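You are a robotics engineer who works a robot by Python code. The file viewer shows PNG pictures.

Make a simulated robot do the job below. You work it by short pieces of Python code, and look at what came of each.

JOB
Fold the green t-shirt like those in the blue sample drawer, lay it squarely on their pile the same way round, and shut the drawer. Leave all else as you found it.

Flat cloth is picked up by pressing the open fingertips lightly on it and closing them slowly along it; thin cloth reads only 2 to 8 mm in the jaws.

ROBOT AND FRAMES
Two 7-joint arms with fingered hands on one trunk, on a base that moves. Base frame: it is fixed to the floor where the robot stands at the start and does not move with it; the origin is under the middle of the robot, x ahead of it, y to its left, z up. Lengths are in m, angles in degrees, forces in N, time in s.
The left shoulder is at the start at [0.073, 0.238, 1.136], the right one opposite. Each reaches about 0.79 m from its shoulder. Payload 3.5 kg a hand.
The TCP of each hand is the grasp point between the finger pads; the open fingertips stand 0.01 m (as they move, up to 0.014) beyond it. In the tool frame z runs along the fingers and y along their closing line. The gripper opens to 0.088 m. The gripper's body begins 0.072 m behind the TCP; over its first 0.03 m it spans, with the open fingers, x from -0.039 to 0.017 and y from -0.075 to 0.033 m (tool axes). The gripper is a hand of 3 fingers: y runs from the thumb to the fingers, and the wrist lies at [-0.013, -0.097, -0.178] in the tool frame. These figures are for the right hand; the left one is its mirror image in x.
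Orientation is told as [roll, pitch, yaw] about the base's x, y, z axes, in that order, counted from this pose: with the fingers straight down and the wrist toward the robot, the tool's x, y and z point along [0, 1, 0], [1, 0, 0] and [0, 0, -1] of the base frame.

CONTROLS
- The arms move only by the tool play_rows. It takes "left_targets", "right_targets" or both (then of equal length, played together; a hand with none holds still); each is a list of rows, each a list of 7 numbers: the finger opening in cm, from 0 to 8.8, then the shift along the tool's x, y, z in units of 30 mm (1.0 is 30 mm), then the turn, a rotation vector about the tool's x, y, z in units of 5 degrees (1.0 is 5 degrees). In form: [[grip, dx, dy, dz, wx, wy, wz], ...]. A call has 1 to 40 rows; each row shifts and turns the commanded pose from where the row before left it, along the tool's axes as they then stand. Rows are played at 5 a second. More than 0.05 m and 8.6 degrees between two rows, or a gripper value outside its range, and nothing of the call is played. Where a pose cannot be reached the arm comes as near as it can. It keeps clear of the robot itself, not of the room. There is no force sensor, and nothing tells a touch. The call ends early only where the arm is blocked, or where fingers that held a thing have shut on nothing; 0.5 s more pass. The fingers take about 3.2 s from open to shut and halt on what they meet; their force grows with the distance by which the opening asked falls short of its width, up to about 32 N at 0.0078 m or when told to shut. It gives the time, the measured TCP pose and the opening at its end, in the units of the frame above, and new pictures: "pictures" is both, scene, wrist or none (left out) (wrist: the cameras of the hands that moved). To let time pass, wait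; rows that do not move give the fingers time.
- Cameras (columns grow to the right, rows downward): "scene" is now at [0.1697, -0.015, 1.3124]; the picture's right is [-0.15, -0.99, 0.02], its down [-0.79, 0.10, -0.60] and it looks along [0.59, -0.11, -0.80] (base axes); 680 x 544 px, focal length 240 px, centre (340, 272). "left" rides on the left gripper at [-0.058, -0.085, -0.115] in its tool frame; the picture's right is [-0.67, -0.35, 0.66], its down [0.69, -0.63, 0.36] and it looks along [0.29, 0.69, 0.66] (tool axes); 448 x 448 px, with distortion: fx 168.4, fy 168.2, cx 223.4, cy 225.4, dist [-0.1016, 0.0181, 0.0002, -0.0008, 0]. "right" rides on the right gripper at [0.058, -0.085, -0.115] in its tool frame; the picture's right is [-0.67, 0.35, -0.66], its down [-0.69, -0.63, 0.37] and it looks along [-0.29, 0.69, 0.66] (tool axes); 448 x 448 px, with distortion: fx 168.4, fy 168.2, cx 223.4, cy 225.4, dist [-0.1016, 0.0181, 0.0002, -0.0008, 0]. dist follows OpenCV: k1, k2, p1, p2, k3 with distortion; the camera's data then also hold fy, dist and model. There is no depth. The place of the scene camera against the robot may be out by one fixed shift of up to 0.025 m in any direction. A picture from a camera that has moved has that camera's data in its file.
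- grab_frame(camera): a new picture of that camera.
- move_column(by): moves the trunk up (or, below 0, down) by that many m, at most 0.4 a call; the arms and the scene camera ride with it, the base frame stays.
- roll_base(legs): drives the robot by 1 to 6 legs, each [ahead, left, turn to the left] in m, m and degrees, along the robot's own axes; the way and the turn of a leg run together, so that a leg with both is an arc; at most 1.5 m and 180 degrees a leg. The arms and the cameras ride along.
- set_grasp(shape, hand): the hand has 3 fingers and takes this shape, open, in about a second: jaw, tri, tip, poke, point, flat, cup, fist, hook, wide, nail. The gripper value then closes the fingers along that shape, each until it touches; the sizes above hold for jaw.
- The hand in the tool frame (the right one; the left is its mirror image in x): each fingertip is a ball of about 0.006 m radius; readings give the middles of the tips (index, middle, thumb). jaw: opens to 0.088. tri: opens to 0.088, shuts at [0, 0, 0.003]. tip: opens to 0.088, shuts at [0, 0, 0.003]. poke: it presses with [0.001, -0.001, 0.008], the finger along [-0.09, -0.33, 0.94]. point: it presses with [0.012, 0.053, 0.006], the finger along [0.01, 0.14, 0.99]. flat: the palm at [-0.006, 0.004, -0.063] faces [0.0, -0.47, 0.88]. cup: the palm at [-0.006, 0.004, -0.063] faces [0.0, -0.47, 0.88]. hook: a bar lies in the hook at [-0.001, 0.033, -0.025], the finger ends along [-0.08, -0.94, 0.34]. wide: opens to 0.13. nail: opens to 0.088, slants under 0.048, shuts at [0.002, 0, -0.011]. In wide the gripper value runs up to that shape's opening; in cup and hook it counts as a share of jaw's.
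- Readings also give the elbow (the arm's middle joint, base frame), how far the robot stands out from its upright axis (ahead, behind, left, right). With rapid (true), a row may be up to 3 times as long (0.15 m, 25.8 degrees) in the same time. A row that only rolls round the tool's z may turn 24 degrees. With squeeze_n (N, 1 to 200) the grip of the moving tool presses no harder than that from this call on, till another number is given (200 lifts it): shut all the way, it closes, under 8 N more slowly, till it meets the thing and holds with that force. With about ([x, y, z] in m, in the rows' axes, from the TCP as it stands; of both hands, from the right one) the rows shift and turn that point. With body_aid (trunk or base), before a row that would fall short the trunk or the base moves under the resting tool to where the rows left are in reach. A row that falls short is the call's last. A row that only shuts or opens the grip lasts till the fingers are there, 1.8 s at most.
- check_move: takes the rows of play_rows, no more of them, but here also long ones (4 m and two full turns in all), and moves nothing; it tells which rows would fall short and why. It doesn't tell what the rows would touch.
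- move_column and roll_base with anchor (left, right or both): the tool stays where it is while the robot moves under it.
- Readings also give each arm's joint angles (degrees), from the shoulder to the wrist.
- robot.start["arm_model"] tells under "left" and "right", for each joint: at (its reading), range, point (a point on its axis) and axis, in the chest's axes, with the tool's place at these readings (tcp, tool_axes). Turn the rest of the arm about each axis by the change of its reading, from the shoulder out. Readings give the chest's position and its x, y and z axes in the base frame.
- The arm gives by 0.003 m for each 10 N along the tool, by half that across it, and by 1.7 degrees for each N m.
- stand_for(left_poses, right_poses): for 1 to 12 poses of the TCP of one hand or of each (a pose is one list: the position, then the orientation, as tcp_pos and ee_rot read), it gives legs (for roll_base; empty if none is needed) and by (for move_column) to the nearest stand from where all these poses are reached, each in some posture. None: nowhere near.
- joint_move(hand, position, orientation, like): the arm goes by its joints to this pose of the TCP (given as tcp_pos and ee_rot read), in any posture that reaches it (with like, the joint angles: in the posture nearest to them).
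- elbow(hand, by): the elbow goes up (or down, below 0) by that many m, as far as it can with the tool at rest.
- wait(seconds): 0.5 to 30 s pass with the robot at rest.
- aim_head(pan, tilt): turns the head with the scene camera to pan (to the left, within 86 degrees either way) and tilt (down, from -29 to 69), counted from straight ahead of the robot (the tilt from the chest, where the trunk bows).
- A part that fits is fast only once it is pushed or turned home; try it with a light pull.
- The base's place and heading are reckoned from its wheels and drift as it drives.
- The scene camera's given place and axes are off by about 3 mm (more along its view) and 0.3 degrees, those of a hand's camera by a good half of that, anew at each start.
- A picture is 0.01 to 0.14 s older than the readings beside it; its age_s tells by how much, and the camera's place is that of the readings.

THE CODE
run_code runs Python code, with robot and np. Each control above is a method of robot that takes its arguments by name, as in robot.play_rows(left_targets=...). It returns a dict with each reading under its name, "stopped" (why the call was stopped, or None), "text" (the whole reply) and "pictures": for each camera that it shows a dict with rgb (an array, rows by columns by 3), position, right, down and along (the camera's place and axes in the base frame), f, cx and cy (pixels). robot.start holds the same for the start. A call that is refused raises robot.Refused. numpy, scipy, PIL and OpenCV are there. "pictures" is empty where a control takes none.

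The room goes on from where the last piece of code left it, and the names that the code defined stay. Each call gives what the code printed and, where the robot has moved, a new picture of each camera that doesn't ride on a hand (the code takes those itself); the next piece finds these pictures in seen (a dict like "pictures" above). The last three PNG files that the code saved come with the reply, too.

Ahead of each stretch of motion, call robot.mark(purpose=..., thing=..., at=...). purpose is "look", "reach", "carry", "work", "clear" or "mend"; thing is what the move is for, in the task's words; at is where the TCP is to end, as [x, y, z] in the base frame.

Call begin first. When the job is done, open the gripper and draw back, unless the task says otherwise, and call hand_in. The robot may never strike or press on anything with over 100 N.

Request:
begin()

```text
The code runs in /workdir/runs/start0.
clock: 0.0
left_tcp_pos: [0.5302, 0.1824, 0.8701]
left_ee_rot: [0.0, 0.1, 0.1]
left_finger_gap: 0.0878
left_shape: jaw
left_fingertips: [[-0.0053, 0.0494, 0.0024], [0.0096, 0.0509, 0.0032], [0.0005, -0.0496, 0.0008]]
left_joint angles: [53.9, 54.3, -47.7, 113.8, 65.8, -95.9, 92.4]
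left_elbow: [0.275, 0.435, 1.025]
right_tcp_pos: [0.5364, -0.1851, 0.8974]
right_ee_rot: [0.0, 0.0, -0.1]
right_finger_gap: 0.0875
right_shape: jaw
right_fingertips: [[0.0052, 0.0492, 0.0023], [-0.0093, 0.0491, 0.0027], [0.0001, -0.05, 0.0011]]
right_joint angles: [118.5, 58.9, -127.5, 114.2, -143.6, 49.7, -89.2]
right_elbow: [0.318, -0.377, 1.269]
trunk travel left (down, up): [-0.213, 0.242]
robot x, y, heading: [0.0005, -0.0004, 0.3]
stands out: [0.6, 0.23, 0.5, 0.45]
chest position: [0.0207, 0.0002, 1.1352]
chest axes: [[0.9874, 0.0, -0.1581], [0.0, 1.0, -0.0002], [0.1581, 0.0001, 0.9874]]
head pan, tilt: [-8.7, 43.9]
at 0 s; pictures: scene
```

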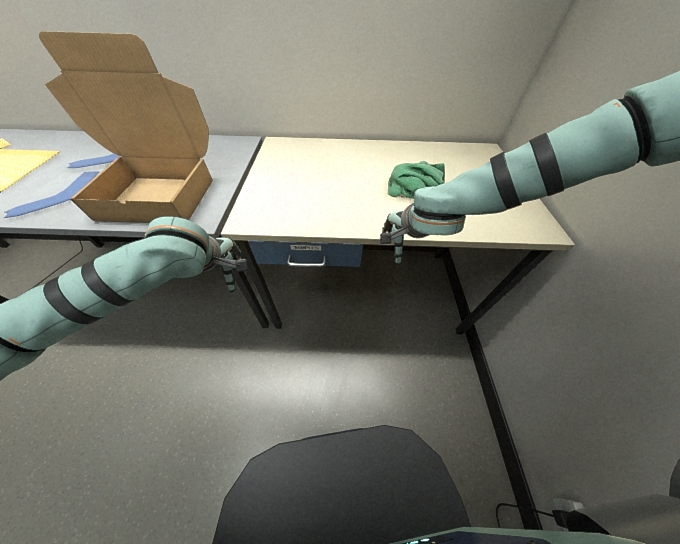

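```python
import numpy as np, cv2, json
from PIL import Image
print(robot.start.keys())
for k,v in robot.start.items():
    if k not in ('pictures','text'):
        print(k, v)
def save(pic, name, crop=None, scale=2):
    im = Image.fromarray(pic['rgb'])
    if crop: im = im.crop(crop)
    im = im.resize((int(im.width*scale), int(im.height*scale)), Image.LANCZOS)
    im.save(name)
r = robot.grab_frame(camera='scene')
p = r['pictures']['scene']
print({k:v for k,v in p.items() if k!='rgb'})
save(p,'s.png',(200,110,600,330),3)
for c in ('left','right'):
    r = robot.grab_frame(camera=c)
    p = r['pictures'][c]
    print({k:v for k,v in p.items() if k!='rgb'})
    save(p,c+'.png',None,2)
```

```text
dict_keys(['stopped', 'text', 'clock', 'left_tcp_pos', 'left_ee_rot', 'left_finger_gap', 'left_shape', 'left_fingertips', 'left_joint angles', 'left_elbow', 'right_tcp_pos', 'right_ee_rot', 'right_finger_gap', 'right_shape', 'right_fingertips', 'right_joint angles', 'right_elbow', 'trunk travel left (down, up)', 'robot x, y, heading', 'stands out', 'chest position', 'chest axes', 'head pan, tilt', 'pictures', 'arm_model'])
stopped None
clock 0.0
left_tcp_pos [0.5302, 0.1824, 0.8701]
left_ee_rot [0.0, 0.1, 0.1]
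left_finger_gap 0.0878
left_shape jaw
left_fingertips [[-0.0053, 0.0494, 0.0024], [0.0096, 0.0509, 0.0032], [0.0005, -0.0496, 0.0008]]
left_joint angles [53.9, 54.3, -47.7, 113.8, 65.8, -95.9, 92.4]
left_elbow [0.275, 0.435, 1.025]
right_tcp_pos [0.5364, -0.1851, 0.8974]
right_ee_rot [0.0, 0.0, -0.1]
right_finger_gap 0.0875
right_shape jaw
right_fingertips [[0.0052, 0.0492, 0.0023], [-0.0093, 0.0491, 0.0027], [0.0001, -0.05, 0.0011]]
right_joint angles [118.5, 58.9, -127.5, 114.2, -143.6, 49.7, -89.2]
right_elbow [0.318, -0.377, 1.269]
trunk travel left (down, up) [-0.213, 0.242]
robot x, y, heading [0.0005, -0.0004, 0.3]
stands out [0.6, 0.23, 0.5, 0.45]
chest position [0.0207, 0.0002, 1.1352]
chest axes [[0.9874, 0.0, -0.1581], [0.0, 1.0, -0.0002], [0.1581, 0.0001, 0.9874]]
head pan, tilt [-8.7, 43.9]
arm_model {'left': {'at': [53.95, 54.35, -47.66, 113.81, 65.76, -95.87, 92.41], 'range': [[-66.0, 170.0], [-23.0, 147.0], [-147.0, 147.0], [2.0, 144.0], [-164.0, 164.0], [-164.0, 164.0], [-172.0, 172.0]], 'point': [[0.0358, 0.1728, 0.0008], [0.0519, 0.2378, 0.0087], [0.1102, 0.3025, -0.0155], [0.268, 0.4347, -0.069], [0.3334, 0.3655, -0.0568], [0.4174, 0.1945, -0.0185], [0.4571, 0.1946, -0.0566]], 'axis': [[0.0011, -0.9553, -0.2957], [0.5858, -0.239, 0.7744], [-0.6453, -0.7157, 0.2672], [-0.1027, -0.2653, -0.9587], [-0.432, 0.88, -0.1972], [-0.9601, 0.0348, -0.2776], [-0.7213, -0.0019, 0.6926]], 'slides': [False, False, False, False, False, False, False], 'tcp': [0.5414, 0.1821, -0.1786], 'tool_axes': [[-0.0019, 1.0, 0.0007], [0.9872, 0.0017, 0.1593], [0.1593, 0.001, -0.9872]]}, 'right': {'at': [118.52, 58.87, -127.47, 114.18, -143.62, 49.69, -89.24], 'range': [[-66.0, 170.0], [-23.0, 147.0], [-147.0, 147.0], [2.0, 144.0], [-164.0, 164.0], [-164.0, 164.0], [-172.0, 172.0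]], 'point': [[0.0358, -0.1732, 0.0007], [0.0532, -0.2319, 0.0289], [0.1123, -0.2798, 0.0776], [0.2721, -0.3775, 0.1785], [0.3368, -0.3256, 0.1304], [0.4187, -0.1978, 0.009], [0.4585, -0.1979, -0.029]], 'axis': [[-0.001, -0.9554, 0.2954], [0.4804, -0.2595, -0.8378], [0.6544, -0.53, 0.5394], [-0.026, 0.6972, 0.7165], [0.4215, 0.6575, -0.6245], [-0.2367, -0.0104, -0.9715], [0.7229, -0.0014, -0.6909]], 'slides': [False, False, False, False, False, False, False], 'tcp': [0.5431, -0.1853, -0.1509], 'tool_axes': [[0.0025, 1.0, 0.0005], [0.9869, -0.0025, 0.1616], [0.1616, 0.0001, -0.9869]]}}
{'position': array([ 0.1697, -0.015 ,  1.3124]), 'right': array([-0.1487, -0.9886,  0.024 ]), 'down': array([-0.7908,  0.1043, -0.6031]), 'along': array([ 0.5937, -0.1086, -0.7973]), 'f': 239.8, 'cx': 340.0, 'cy': 272.0, 'age_s': 0.124}
{'position': array([0.4463, 0.124 , 0.9859]), 'right': array([-0.348 , -0.6704, -0.6553]), 'down': array([-0.6313,  0.6843, -0.3649]), 'along': array([ 0.6931,  0.2867, -0.6614]), 'f': 168.4, 'cx': 223.4, 'cy': 225.4, 'fy': 168.2, 'dist': array([-0.1016,  0.0181,  0.0002, -0.0008,  0.    ]), 'model': 'radial', 'age_s': 0.124}
{'position': array([ 0.4521, -0.127 ,  1.0126]), 'right': array([ 0.3463, -0.6703,  0.6564]), 'down': array([-0.6305, -0.6844, -0.3662]), 'along': array([ 0.6946, -0.2871, -0.6596]), 'f': 168.4, 'cx': 223.4, 'cy': 225.4, 'fy': 168.2, 'dist': array([-0.1016,  0.0181,  0.0002, -0.0008,  0.    ]), 'model': 'radial', 'age_s': 0.13}
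at 0 s; pictures: s.png, left.png, right.png
```

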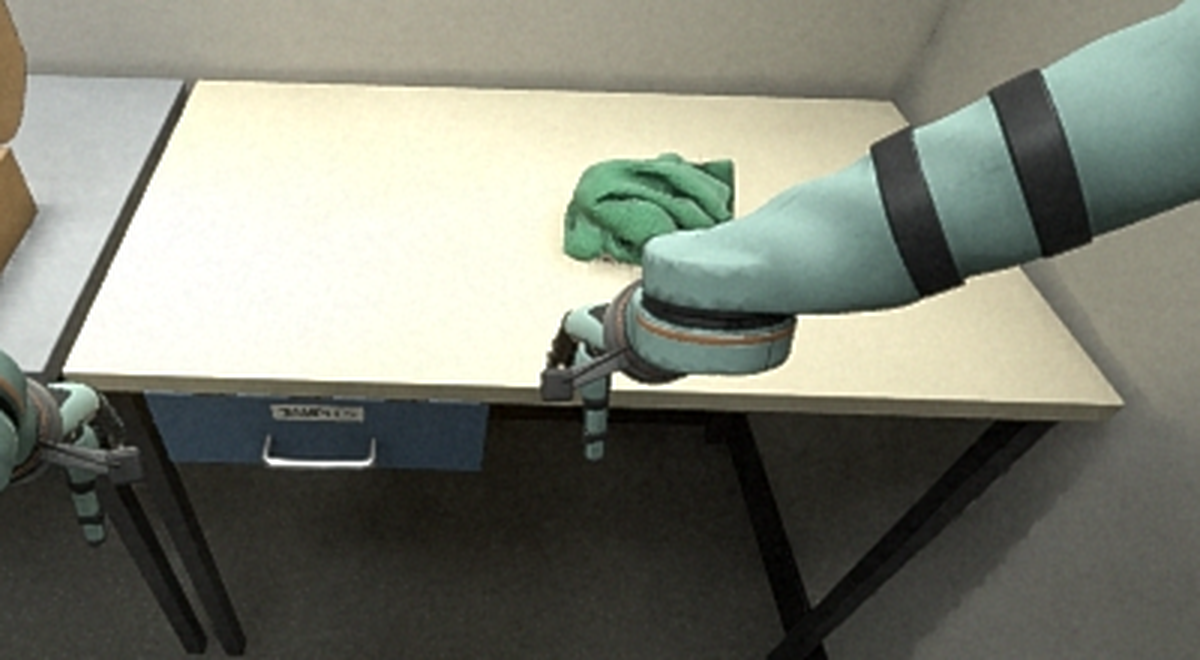

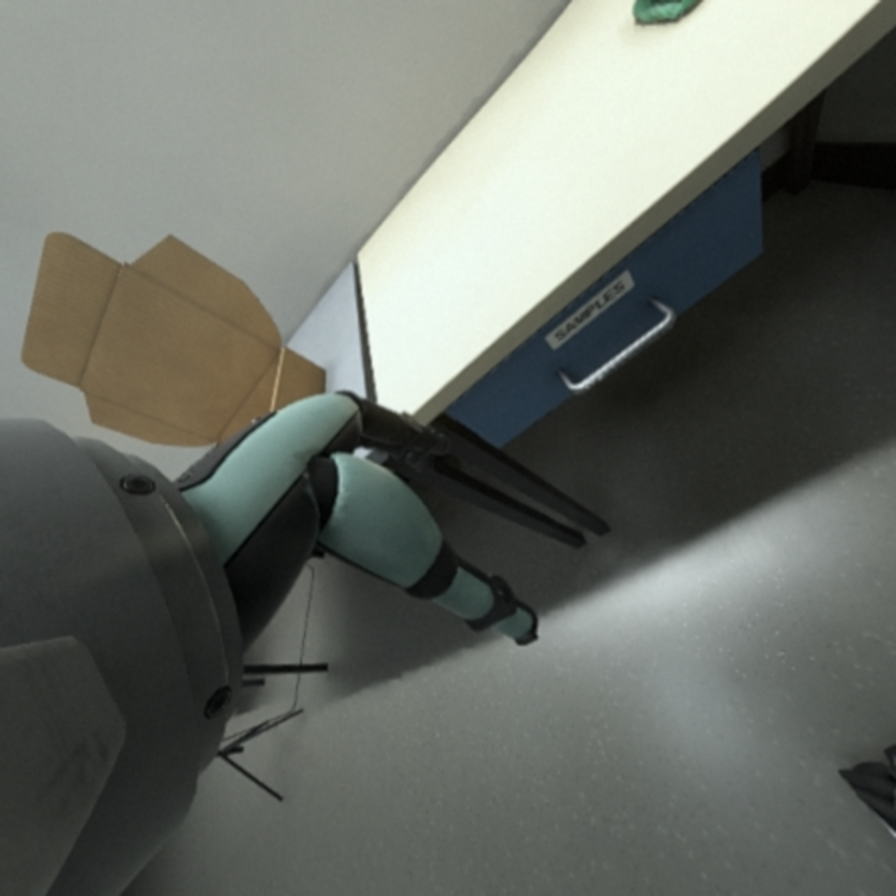

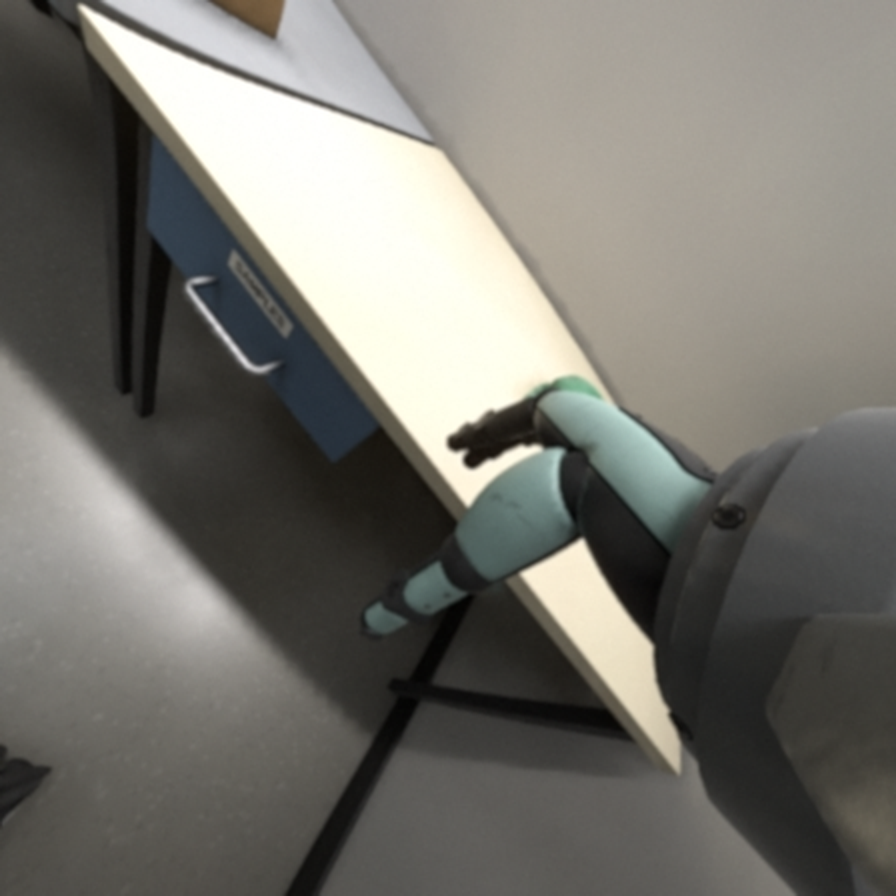

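```python
from scipy.spatial.transform import Rotation as Rot
def grab(c):
    return robot.grab_frame(camera=c)['pictures'][c]
def ray(p,u,v):
    if 'dist' in p:
        K=np.array([[p['f'],0,p['cx']],[0,p['fy'],p['cy']],[0,0,1]])
        xy=cv2.undistortPointsIter(np.array([[[u,v]]],float),K,np.array(p['dist']),None,None,(cv2.TERM_CRITERIA_COUNT|cv2.TERM_CRITERIA_EPS,100,1e-9))[0,0]
    else:
        xy=np.array([(u-p['cx'])/p['f'],(v-p['cy'])/p['f']])
    d=np.array(p['right'])*xy[0]+np.array(p['down'])*xy[1]+np.array(p['along'])
    return np.array(p['position']),d/np.linalg.norm(d)
def proj(p,X):
    X=np.atleast_2d(np.array(X,float))-np.array(p['position'])
    x=X@np.array(p['right']);y=X@np.array(p['down']);z=X@np.array(p['along'])
    x=x/z;y=y/z
    if 'dist' in p:
        k1,k2,p1,p2,k3=p['dist'];r2=x*x+y*y
        s=1+k1*r2+k2*r2*r2+k3*r2**3
        x,y=x*s+2*p1*x*y+p2*(r2+2*x*x),y*s+p1*(r2+2*y*y)+2*p2*x*y
        return np.stack([p['cx']+p['f']*x,p['cy']+p['fy']*y],1)
    return np.stack([p['cx']+p['f']*x,p['cy']+p['f']*y],1)
def onz(p,u,v,z):
    o,d=ray(p,u,v);return o+d*(z-o[2])/d[2]
def tri(obs):
    A=np.zeros((3,3));b=np.zeros(3);R=[]
    for p,u,v in obs:
        o,d=ray(p,u,v);M=np.eye(3)-np.outer(d,d);A+=M;b+=M@o;R.append((o,M))
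    X=np.linalg.solve(A,b)
    return X,[round(float(np.linalg.norm(M@(X-o))),4) for o,M in R]
from PIL import ImageDraw
def zoom(p,name,crop,scale=6,step=10,gamma=1.0):
    a=p['rgb']
    if gamma!=1: a=(255*(a/255.)**gamma).astype(np.uint8)
    im=Image.fromarray(a).crop(crop)
    im=im.resize((int(im.width*scale),int(im.height*scale)),Image.BICUBIC)
    d=ImageDraw.Draw(im)
    for u in range((crop[0]//step+1)*step,crop[2],step):
        x=(u-crop[0]+.5)*scale; d.line([(x,0),(x,8)],fill=(255,0,0)); d.text((x+2,8),str(u),fill=(255,0,0))
    for v in range((crop[1]//step+1)*step,crop[3],step):
        y=(v-crop[1]+.5)*scale; d.line([(0,y),(8,y)],fill=(255,0,0)); d.text((10,y-4),str(v),fill=(255,0,0))
    for u in range((crop[0]//step+1)*step,crop[2],step):
        for v in range((crop[1]//step+1)*step,crop[3],step):
            x=(u-crop[0]+.5)*scale;y=(v-crop[1]+.5)*scale
            d.ellipse([x-1,y-1,x+1,y+1],fill=(255,0,0))
    im.save(name)
def avg(c,n=4):
    ps=[grab(c) for _ in range(n)]
    p=dict(ps[-1]); p['rgb']=np.mean([q['rgb'] for q in ps],0).astype(np.uint8); return p
S0=avg('scene');L0=avg('left');R0=avg('right')
zoom(S0,'a.png',(205,215,375,285),7,gamma=.7)
zoom(L0,'b.png',(190,60,400,235),5,gamma=.7)
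zoom(R0,'c.png',(30,0,210,240),5,gamma=.7)
```

```text
at 0 s; pictures: a.png, b.png, c.png
```

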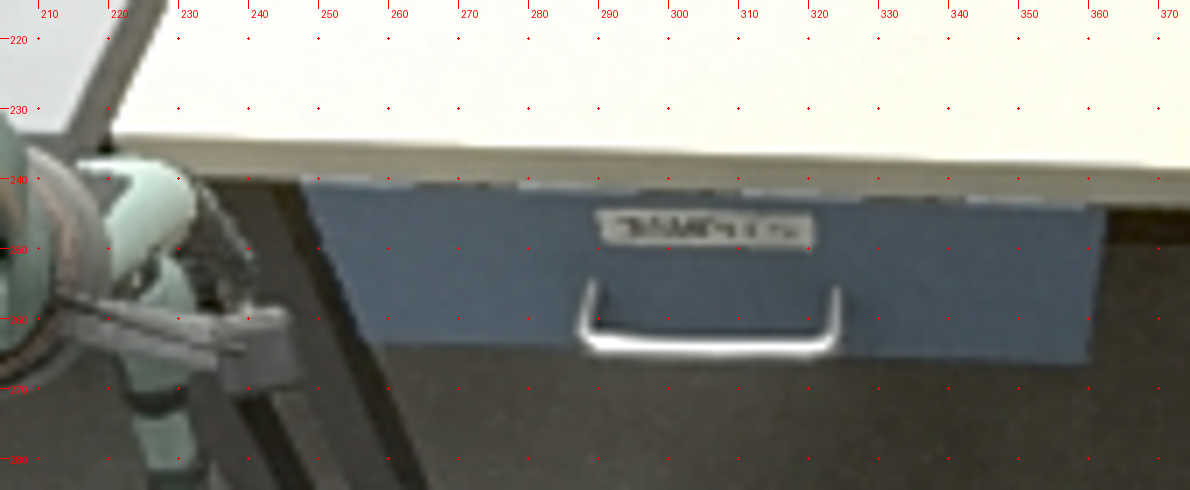

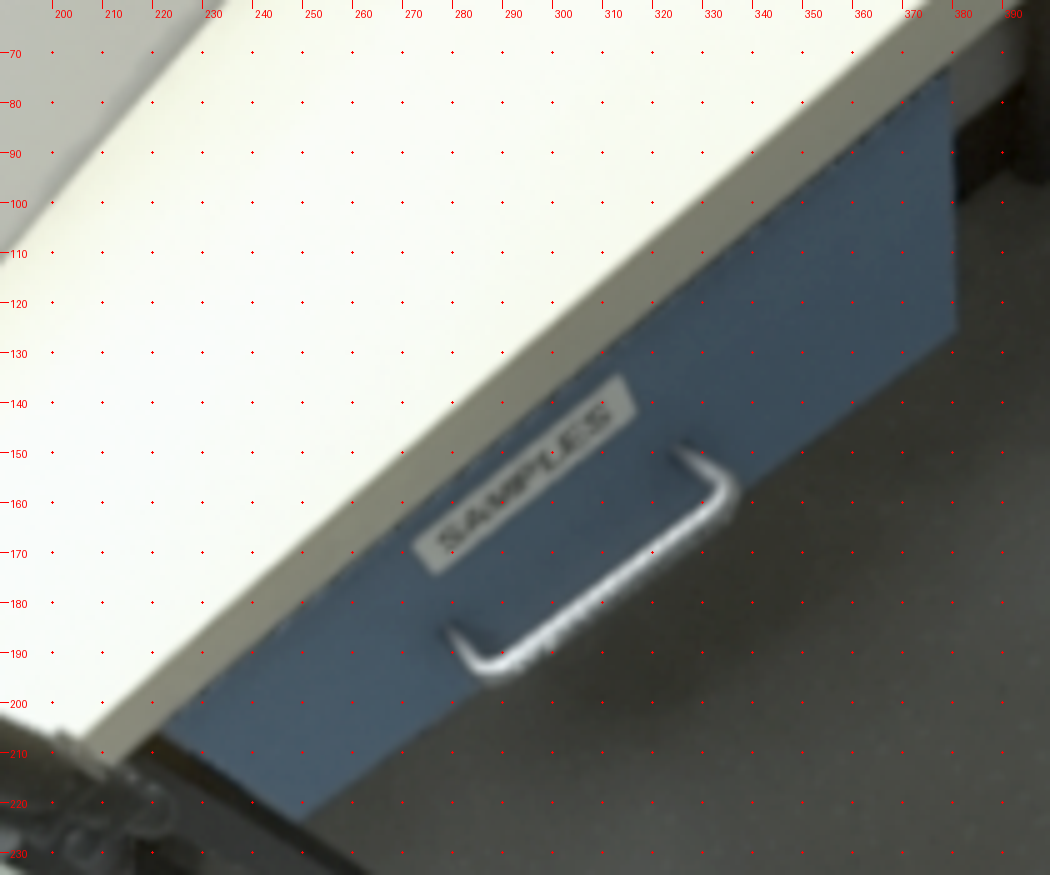

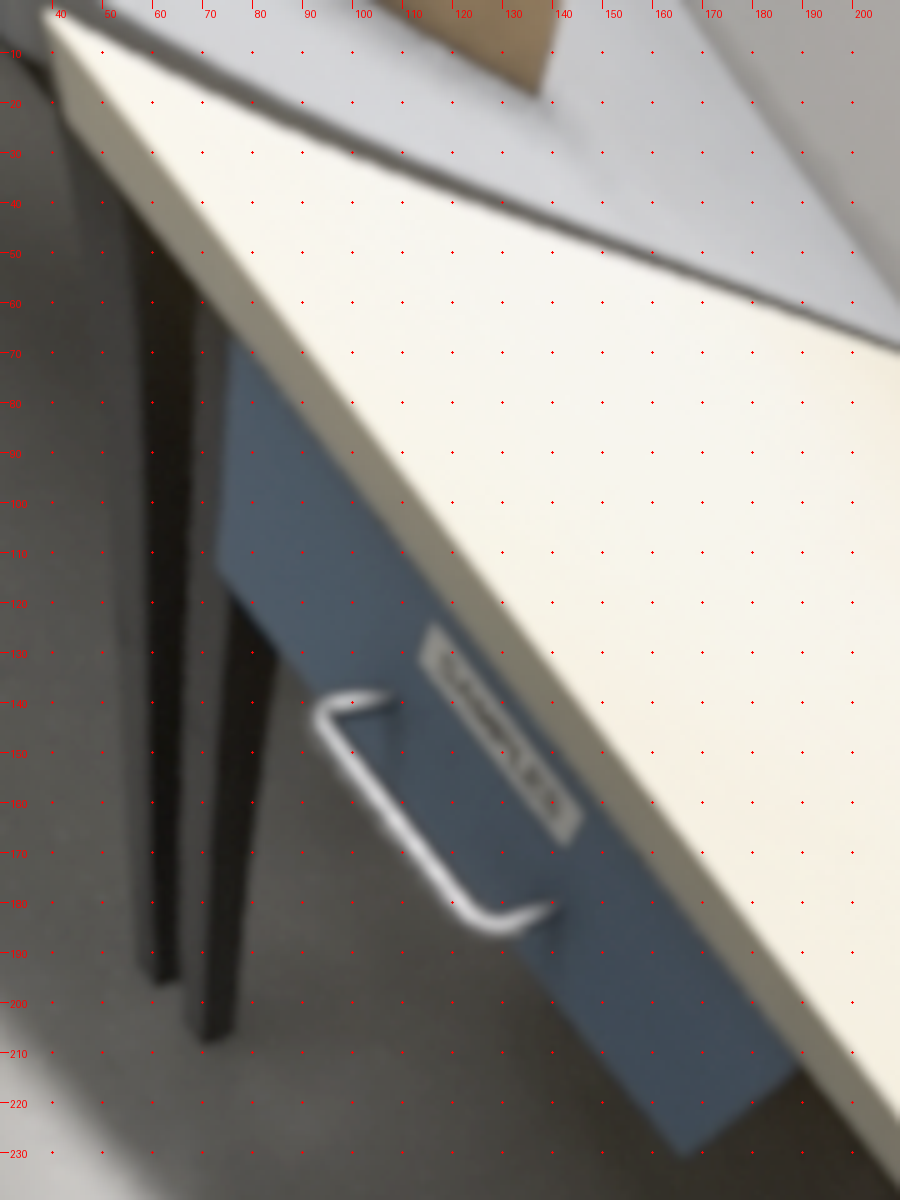

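```python
pts={'lab_tl':((289.3,244.3),(271.8,168.5),(116.3,124)),
'lab_tr':((320.7,245.2),(314,134.2),(146.5,163)),
'lab_bl':((290.4,249.3),(276.6,174.7),(113,131)),
'lab_br':((321.2,250.2),(317.2,141.7),(142.5,169)),
'dr_bl':((256.6,263.2),(249.5,224),(72.5,113)),
'dr_br':((360,266.4),(381,125),(166,231.3)),
'h_l_base':((289.5,254.5),(279,184.5),(107,139.3)),
'h_r_base':((324,255.5),(324.5,149.5),(140.5,181)),
'h_l_corner':((287.3,263.3),(286.5,195),(91.5,140.5)),
'h_r_corner':((324.3,264.3),(338,157.5),(126.5,186.5)),
}
offs=[]
for k,(s,l,r_) in pts.items():
    X,e=tri([(L0,*l),(R0,*r_)]);X3,e3=tri([(S0,*s),(L0,*l),(R0,*r_)])
    o,d=ray(S0,*s);v=(X-o)-d*((X-o)@d)
    print(k,X.round(4),e,X3.round(4),e3,v.round(4))
X,e=tri([(S0,220,233.7),(R0,38,1.5)]);print('table corner',X,e)
for z in (0.72,0.74,0.76):
    print(z,[onz(S0,u,v,z).round(3) for u,v in [(220,233.7),(370,238),(574,245),(497,143.5),(265,137),(415,180)]])
    print('  L',[onz(L0,u,v,z).round(3) for u,v in [(206,206.5),(280,141),(360,73)]],'R',[onz(R0,u,v,z).round(3) for u,v in [(38,1.5),(100,79),(200,209),(341,387)]])
```

```text
lab_tl [0.7309 0.0726 0.7312] [0.001, 0.001] [0.7297 0.0658 0.7347] [0.0119, 0.0077, 0.0048] [-0.0047  0.0178 -0.0025]
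lab_tr [ 0.7125 -0.0281  0.7314] [0.0014, 0.0014] [ 0.7151 -0.035   0.7317] [0.0127, 0.0065, 0.0072] [-0.0038  0.0189 -0.0047]
lab_bl [0.7283 0.0733 0.7111] [0.0014, 0.0014] [0.7263 0.0659 0.7153] [0.0125, 0.0083, 0.0049] [-0.0041  0.0191 -0.0016]
lab_br [ 0.7111 -0.0276  0.7111] [0.001, 0.001] [ 0.713  -0.0348  0.7111] [0.0131, 0.0066, 0.0074] [-0.0026  0.0199 -0.0034]
dr_bl [0.7545 0.2084 0.6246] [0.0015, 0.0015] [0.7443 0.1946 0.6398] [0.0118, 0.0108, 0.0012] [-0.0071  0.0203 -0.0002]
dr_br [ 0.6875 -0.1612  0.6295] [0.0002, 0.0002] [ 0.6939 -0.1717  0.6231] [0.0138, 0.0043, 0.0099] [-0.0015  0.0213 -0.0064]
h_l_base [0.7303 0.0819 0.6782] [0.0006, 0.0006] [0.728  0.0737 0.6847] [0.0139, 0.0091, 0.0054] [-0.007   0.0205 -0.0038]
h_r_base [ 0.7117 -0.0368  0.6761] [0.0004, 0.0004] [ 0.7144 -0.0438  0.6772] [0.0138, 0.0069, 0.0075] [-0.0055  0.0197 -0.0061]
h_l_corner [0.6943 0.0894 0.6791] [0.0017, 0.0017] [0.6916 0.0813 0.6854] [0.0127, 0.0092, 0.0042] [-0.0053  0.0195 -0.0018]
h_r_corner [ 0.6705 -0.0314  0.68  ] [0.0018, 0.0018] [ 0.6724 -0.0391  0.6816] [0.0147, 0.0082, 0.0076] [-0.005   0.0216 -0.0053]
table corner [0.74608312 0.25403668 0.79211897] [0.0022, 0.0022]
0.72 [array([0.83 , 0.292, 0.72 ]), array([ 0.744, -0.221,  0.72 ]), array([ 0.621, -0.925,  0.72 ]), array([ 1.359, -1.064,  0.72 ]), array([1.552, 0.166, 0.72 ]), array([ 1.072, -0.501,  0.72 ])]
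  L [array([0.831, 0.258, 0.72 ]), array([0.788, 0.008, 0.72 ]), array([ 0.752, -0.19 ,  0.72 ])] R [array([0.837, 0.375, 0.72 ]), array([0.81 , 0.201, 0.72 ]), array([ 0.742, -0.179,  0.72 ]), array([ 0.604, -0.988,  0.72 ])]
0.74 [array([0.807, 0.282, 0.74 ]), array([ 0.725, -0.215,  0.74 ]), array([ 0.606, -0.895,  0.74 ]), array([ 1.319, -1.029,  0.74 ]), array([1.505, 0.16 , 0.74 ]), array([ 1.042, -0.484,  0.74 ])]
  L [array([0.802, 0.248, 0.74 ]), array([0.763, 0.017, 0.74 ]), array([ 0.729, -0.166,  0.74 ])] R [array([0.811, 0.341, 0.74 ]), array([0.785, 0.179, 0.74 ]), array([ 0.722, -0.175,  0.74 ]), array([ 0.594, -0.929,  0.74 ])]
0.76 [array([0.785, 0.271, 0.76 ]), array([ 0.705, -0.208,  0.76 ]), array([ 0.59 , -0.864,  0.76 ]), array([ 1.278, -0.993,  0.76 ]), array([1.458, 0.153, 0.76 ]), array([ 1.011, -0.468,  0.76 ])]
  L [array([0.774, 0.238, 0.76 ]), array([0.737, 0.026, 0.76 ]), array([ 0.706, -0.143,  0.76 ])] R [array([0.785, 0.307, 0.76 ]), array([0.761, 0.156, 0.76 ]), array([ 0.702, -0.172,  0.76 ]), array([ 0.583, -0.87 ,  0.76 ])]
at 0 s; pictures: none, as the robot has not moved
```

```python
from scipy.optimize import least_squares
pts2=dict(pts)
def shifted(p,off):
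    q=dict(p);q['position']=np.array(p['position'])+off;return q
names=list(pts2)
X0=np.array([tri([(L0,*pts2[k][1]),(R0,*pts2[k][2])])[0] for k in names])
def res(x):
    off=x[:3];X=x[3:].reshape(-1,3);S=shifted(S0,off);o=[]
    for k,Xi in zip(names,X):
        s,l,r_=pts2[k]
        o+=list(proj(S,Xi)[0]-s)+list(proj(L0,Xi)[0]-l)+list(proj(R0,Xi)[0]-r_)
    return np.array(o+list(off/0.02))
f=least_squares(res,np.r_[0,0,0,X0.ravel()])
OFF=f.x[:3];print('off',OFF,np.abs(f.fun).mean())
for k,X in zip(names,f.x[3:].reshape(-1,3)):print(k,X.round(4))
S=shifted(S0,OFF)
print('corner',tri([(S,220,233.7),(R0,38,1.5)]))
print('corner R',tri([(S,574,245),(R0,341,387)]))
print('corner far left',tri([(S,265,137),(R0,221,74),(L0,178,127)]))
print('leg foot',tri([(S,279,328),(R0,73,208),(L0,301,267)]))
for uv in [(447,262),(480,380),(515,500),(470,334),(520,480)]:print('floor',uv,onz(S,*uv,0).round(3))
for uv in [(213,543),(226,495),(248,458),(280,443),(385,426),(412,431),(440,460),(470,528)]:print('base',uv,onz(S,*uv,0.25).round(3))
zoom(S0,'a.png',(370,130,600,260),5)
zoom(S0,'b.png',(380,240,680,544),3,step=20,gamma=.6)
```

```text
off [-0.00363888  0.01997891 -0.00466465] 0.3340087198880385
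lab_tl [0.7311 0.073  0.7309]
lab_tr [ 0.7124 -0.028   0.7315]
lab_bl [0.7282 0.0734 0.7109]
lab_br [ 0.7109 -0.0277  0.7109]
dr_bl [0.7541 0.2076 0.6253]
dr_br [ 0.6879 -0.1619  0.6288]
h_l_base [0.7304 0.0818 0.6785]
h_r_base [ 0.7119 -0.0367  0.6766]
h_l_corner [0.6945 0.0894 0.6788]
h_r_corner [ 0.6706 -0.0317  0.6802]
corner (array([0.76479939, 0.28261496, 0.7728441 ]), [0.0019, 0.0019])
corner R (array([ 0.57150963, -0.81068961,  0.77861888]), [0.002, 0.002])
corner far left (array([1.41732191, 0.16787216, 0.77705429]), [0.0053, 0.0073, 0.0035])
leg foot (array([ 0.82775376,  0.26139233, -0.09719669]), [0.0082, 0.0047, 0.011])
floor (447, 262) [ 1.128 -0.947  0.   ]
floor (480, 380) [ 0.353 -0.787  0.   ]
floor (515, 500) [-0.092 -0.701  0.   ]
floor (470, 334) [ 0.595 -0.854  0.   ]
floor (520, 480) [-0.039 -0.758  0.   ]
base (213, 543) [0.009 0.383 0.25 ]
base (226, 495) [0.111 0.359 0.25 ]
base (248, 458) [0.197 0.297 0.25 ]
base (280, 443) [0.224 0.188 0.25 ]
base (385, 426) [ 0.218 -0.199  0.25 ]
base (412, 431) [ 0.188 -0.294  0.25 ]
base (440, 460) [ 0.092 -0.364  0.25 ]
base (470, 528) [-0.079 -0.39   0.25 ]
at 0 s; pictures: a.png, b.png
```

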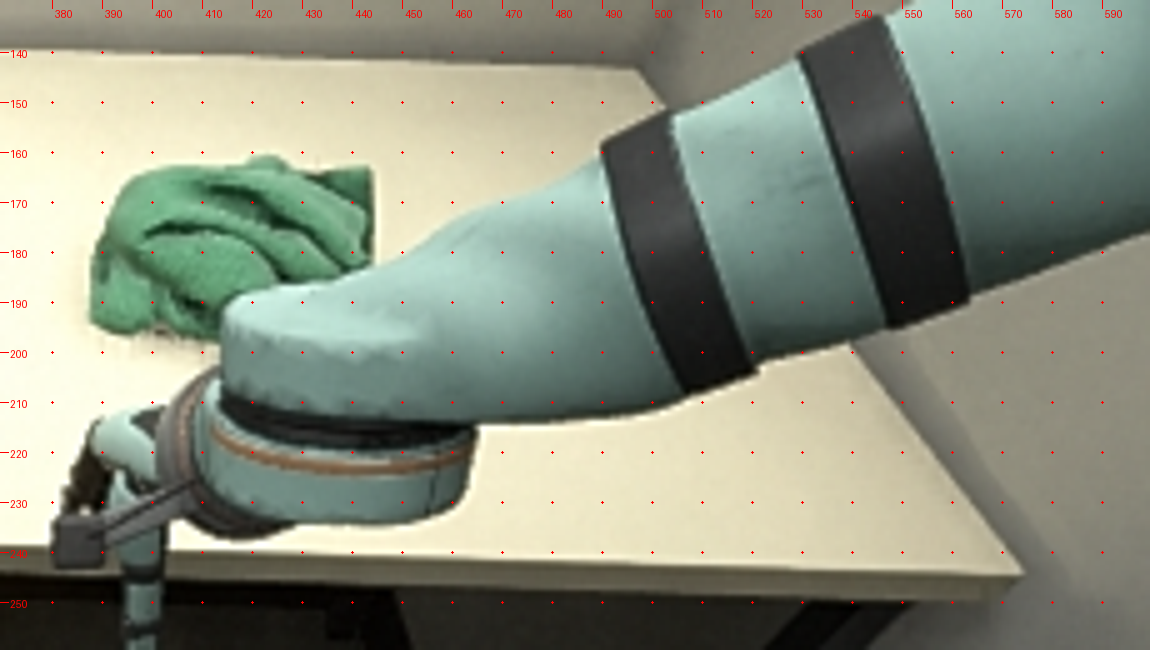

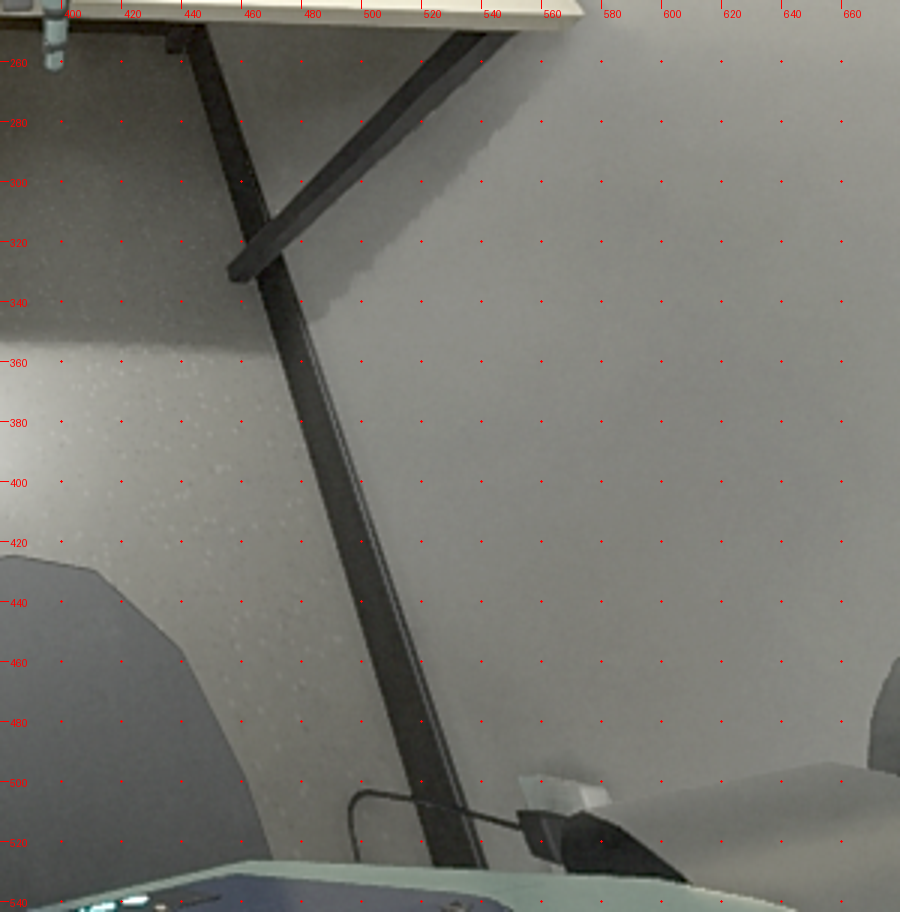

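```python
from scipy.spatial.transform import Slerp
RZ=np.array([[0,1,0],[1,0,0],[0,0,-1.]]).T
def RM(rpy): return Rot.from_euler('xyz',rpy,degrees=True).as_matrix()@RZ
def RPY(R): return Rot.from_matrix(R@RZ.T).as_euler('xyz',degrees=True)
TF={'o':np.array([0.719,0.023]),'yaw':-10.1}
ZT=0.775
def TB(u,v,z):
    a=np.radians(TF['yaw']);return np.array([TF['o'][0]+u*np.cos(a)-v*np.sin(a),TF['o'][1]+u*np.sin(a)+v*np.cos(a),z])
def BT(X):
    a=np.radians(TF['yaw']);d=np.array(X[:2])-TF['o']
    return np.array([d[0]*np.cos(a)+d[1]*np.sin(a),-d[0]*np.sin(a)+d[1]*np.cos(a),X[2] if len(X)>2 else 0])
def RT(roll,pitch,yaw): return RM([roll,pitch,yaw+TF['yaw']])
last=robot.start
def upd(r):
    global last
    if 'left_tcp_pos' in r: last=r
    return r
def pose(h): return np.array(last[h+'_tcp_pos']),RM(last[h+'_ee_rot'])
def show(r=None):
    r=r or last
    print('t',r['clock'],'stopped:',r['stopped'])
    for h in ('left','right'):
        e=RPY(RM(r[h+'_ee_rot']));e[2]-=TF['yaw']
        print(h,'T',BT(r[h+'_tcp_pos']).round(4),e.round(1),'gap',r[h+'_finger_gap'],'elbow',BT(r[h+'_elbow']).round(2),'q',r[h+'_joint angles'])
    print('base',BT(r['robot x, y, heading'][:2]).round(3),round(r['robot x, y, heading'][2]-TF['yaw'],1),'chest',BT(r['chest position']).round(3),'bow',round(np.degrees(np.arcsin(-r['chest axes'][0][2])),1),r['trunk travel left (down, up)'],r['stands out'])
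def to_rows(p,R,seq):
    rows=[]
    for q,Q,g in seq:
        d=R.T@(q-p)/0.03;w=Rot.from_matrix(R.T@Q).as_rotvec(degrees=True)/5
        rows.append([float(g),*map(float,d),*map(float,w)]);p,R=q,Q
    return rows
def scene(n=3):
    return shifted(avg('scene',n),OFF)
hp=[]
for pit in (-60,-70):
    hp=[list(TB(u,0,0.679))+list(RPY(RT(0,pit,0))) for u in (-0.03,-0.2,-0.34)]
    r=robot.stand_for(left_poses=[[float(a) for a in q] for q in hp]);print(r['text'])
p,R=pose('left')
seq=[(TB(-0.12,0,0.70),RT(0,-60,0),5),(TB(-0.03,0,0.679),RT(0,-60,0),5),(TB(-0.34,0,0.679),RT(0,-60,0),5)]
r=robot.check_move(left_targets=to_rows(p,R,seq));print(r)
```

```text
legs: [[0.0, 0.075, 0.0]]
by: -0.2
legs: []
by: -0.2
{'stopped': None, 'text': 'left hand would fall short: row 2, 3 (row 2: joint 7 at its end (1 is at the shoulder); short by 0.058 m and 0.0 degrees; the last pose is in reach with the trunk moved by -0.15 m; with body_aid the robot looks for a place from which the rows are in reach)\nleft fingertips at the last pose, as now bent (base frame): [[0.408, 0.073, 0.722], [0.412, 0.087, 0.722], [0.359, 0.087, 0.637]]', 'left hand would fall short': 'row 2, 3 (row 2: joint 7 at its end (1 is at the shoulder); short by 0.058 m and 0.0 degrees; the last pose is in reach with the trunk moved by -0.15 m; with body_aid the robot looks for a place from which the rows are in reach)', 'left fingertips at the last pose, as now bent (base frame)': [[0.408, 0.073, 0.722], [0.412, 0.087, 0.722], [0.359, 0.087, 0.637]], 'pictures': {}}
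at 0 s; pictures: scene
```

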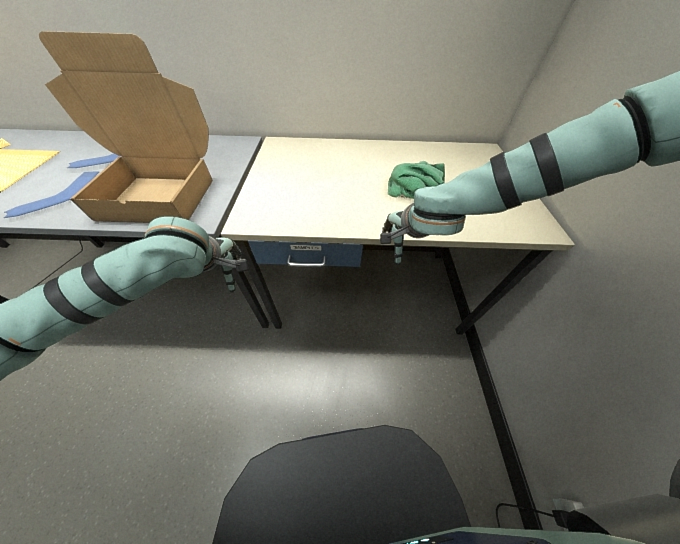

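```python
AM=robot.start['arm_model']
def fk(h,q):
    m=AM[h];R=np.eye(3);t=np.zeros(3);P=[];A=[]
    for i in range(7):
        a=np.array(m['axis'][i]);a=a/np.linalg.norm(a);c=np.array(m['point'][i])
        P.append(R@c+t);A.append(R@a)
        Ri=Rot.from_rotvec(a*np.radians(q[i]-m['at'][i])).as_matrix()
        t=R@(c-Ri@c)+t;R=R@Ri
    Rt=Rot.from_matrix(np.array(m['tool_axes']).T).as_matrix()
    return R@np.array(m['tcp'])+t,R@Rt,np.array(P),np.array(A)
def chest(r=None):
    r=r or last
    return np.array(r['chest position']),Rot.from_matrix(np.array(r['chest axes']).T).as_matrix()
def ik(h,p,R,q0,ch=None,it=60):
    c,C=ch or chest();p=C.T@(p-c);R=C.T@R;q=np.array(q0,float);rg=np.array(AM[h]['range'])
    for _ in range(it):
        x,X,P,A=fk(h,q)
        e=np.r_[p-x,0.2*Rot.from_matrix(R@X.T).as_rotvec()]
        if np.linalg.norm(e)<2e-4:break
        J=np.vstack([np.cross(A,x-P).T,0.2*A.T])
        dq=J.T@np.linalg.solve(J@J.T+1e-4*np.eye(6),e)
        dq=np.degrees(dq);dq*=min(1,15/np.abs(dq).max())
        q=np.clip(q+dq,rg[:,0]+2,rg[:,1]-2)
    return q,np.linalg.norm(e),c+C@P[3]
for h in ('left','right'):
    x,X,P,A=fk(h,last[h+'_joint angles']);c,C=chest();print(c+C@x,last[h+'_tcp_pos'])
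def chest_at(u,v,dz=0,bow=9.1,fw=0.02):
    C=Rot.from_euler('yz',[bow,TF['yaw']],degrees=True).as_matrix()
    return TB(u+fw,v,1.135+dz),C
for (u,v,dz) in [(-0.62,-0.25,0),(-0.62,-0.25,-0.1),(-0.55,-0.28,0),(-0.55,-0.28,-0.1)]:
  for pit in (-35,-45,-60):
    ch=chest_at(u,v,dz);q=last['left_joint angles'];out=[]
    for uu,zz,pp in ((-0.15,0.8,pit/2),(-0.1,0.72,pit),(-0.03,0.679,pit),(-0.18,0.679,pit),(-0.33,0.679,pit)):
        q,e,el=ik('left',TB(uu,0,zz),RT(0,pp,0),q,ch);out.append((q.round().astype(int).tolist(),round(e,3)))
    print(u,v,dz,pit,out[2],out[4])
```

```text
[0.52652775 0.1820475  0.87243531] [0.5302, 0.1824, 0.8701]
[ 0.53286544 -0.18549864  0.900064  ] [0.5364, -0.1851, 0.8974]
-0.62 -0.25 0 -35 ([30, 39, -50, 76, -38, -40, 117], np.float64(0.0)) ([-13, 51, -52, 114, -61, -63, 131], np.float64(0.0))
-0.62 -0.25 0 -45 ([29, 35, -51, 69, -61, -45, 139], np.float64(0.0)) ([-12, 48, -54, 106, -74, -70, 145], np.float64(0.0))
-0.62 -0.25 0 -60 ([30, 28, -54, 53, -81, -62, 169], np.float64(0.0)) ([-10, 41, -56, 92, -87, -85, 164], np.float64(0.0))
-0.62 -0.25 -0.1 -35 ([33, 50, -49, 97, -12, -51, 104], np.float64(0.0)) ([-14, 63, -51, 137, -45, -72, 121], np.float64(0.0))
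-0.62 -0.25 -0.1 -45 ([30, 48, -49, 94, -34, -51, 118], np.float64(0.0)) ([-15, 60, -54, 130, -61, -75, 132], np.float64(0.0))
-0.62 -0.25 -0.1 -60 ([28, 43, -51, 84, -62, -58, 143], np.float64(0.0)) ([-13, 55, -56, 118, -78, -84, 149], np.float64(0.0))
-0.55 -0.28 0 -35 ([20, 47, -49, 89, -41, -44, 121], np.float64(0.0)) ([-23, 56, -53, 114, -71, -67, 144], np.float64(0.0))
-0.55 -0.28 0 -45 ([18, 43, -50, 83, -61, -50, 141], np.float64(0.0)) ([-21, 52, -55, 106, -81, -77, 156], np.float64(0.0))
-0.55 -0.28 0 -60 ([19, 37, -52, 69, -81, -65, 166], np.float64(0.0)) ([-19, 44, -55, 91, -90, -93, 170], np.float64(0.012))
-0.55 -0.28 -0.1 -35 ([18, 57, -42, 110, -17, -52, 104], np.float64(0.0)) ([-34, 66, -43, 136, -64, -67, 132], np.float64(0.0))
-0.55 -0.28 -0.1 -45 ([15, 53, -42, 106, -39, -51, 119], np.float64(0.0)) ([-32, 62, -47, 129, -77, -74, 144], np.float64(0.0))
-0.55 -0.28 -0.1 -60 ([14, 48, -45, 96, -67, -59, 143], np.float64(0.0)) ([-28, 57, -51, 117, -88, -88, 160], np.float64(0.0))
at 0 s; pictures: none, as the robot has not moved
```

```python
def leg_to(u,v,dyaw=0):
    x,y,hd=last['robot x, y, heading'];t=TB(u,v,0);turn=TF['yaw']+dyaw-hd
    a=np.radians(hd+turn/2);d=t[:2]-[x,y]
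    k=1 if abs(turn)<1e-3 else np.radians(turn/2)/np.sin(np.radians(turn/2))
    return [float(k*(d[0]*np.cos(a)+d[1]*np.sin(a))),float(k*(-d[0]*np.sin(a)+d[1]*np.cos(a))),float(turn)]
def mark(purpose,thing,at): robot.mark(purpose=purpose,thing=thing,at=[float(a) for a in at])
lg=leg_to(-0.60,-0.25);print(lg)
mark('reach','blue sample drawer handle',TB(-0.031,0,0.674))
r=upd(robot.roll_base(legs=[lg]));show()
S1=scene();L1=avg('left');R1=avg('right')
zoom(S1,'a.png',(150,120,500,330),3,step=20)
save(L1,'b.png');save(R1,'c.png')
```

```text
[0.09381529255577353, -0.11005603605452476, -10.4]
t 1.9 stopped: None
left T [-0.0706 -0.0713  0.87  ] [ 0.1  0.2 -0.3] gap 0.0878 elbow [-0.33  0.18  1.02] q [54.0, 54.3, -47.7, 113.9, 65.8, -95.9, 92.5]
right T [-0.067  -0.4384  0.8971] [ 0.   0.1 -0.5] gap 0.0878 elbow [-0.29 -0.63  1.27] q [118.5, 58.9, -127.5, 114.3, -143.6, 49.7, -89.2]
base [-0.603 -0.246  0.   ] -0.5 chest [-0.581 -0.25   1.135] bow 9.1 [-0.213, 0.242] [0.6, 0.26, 0.5, 0.45]
at 2 s; pictures: scene, a.png, b.png, c.png
```

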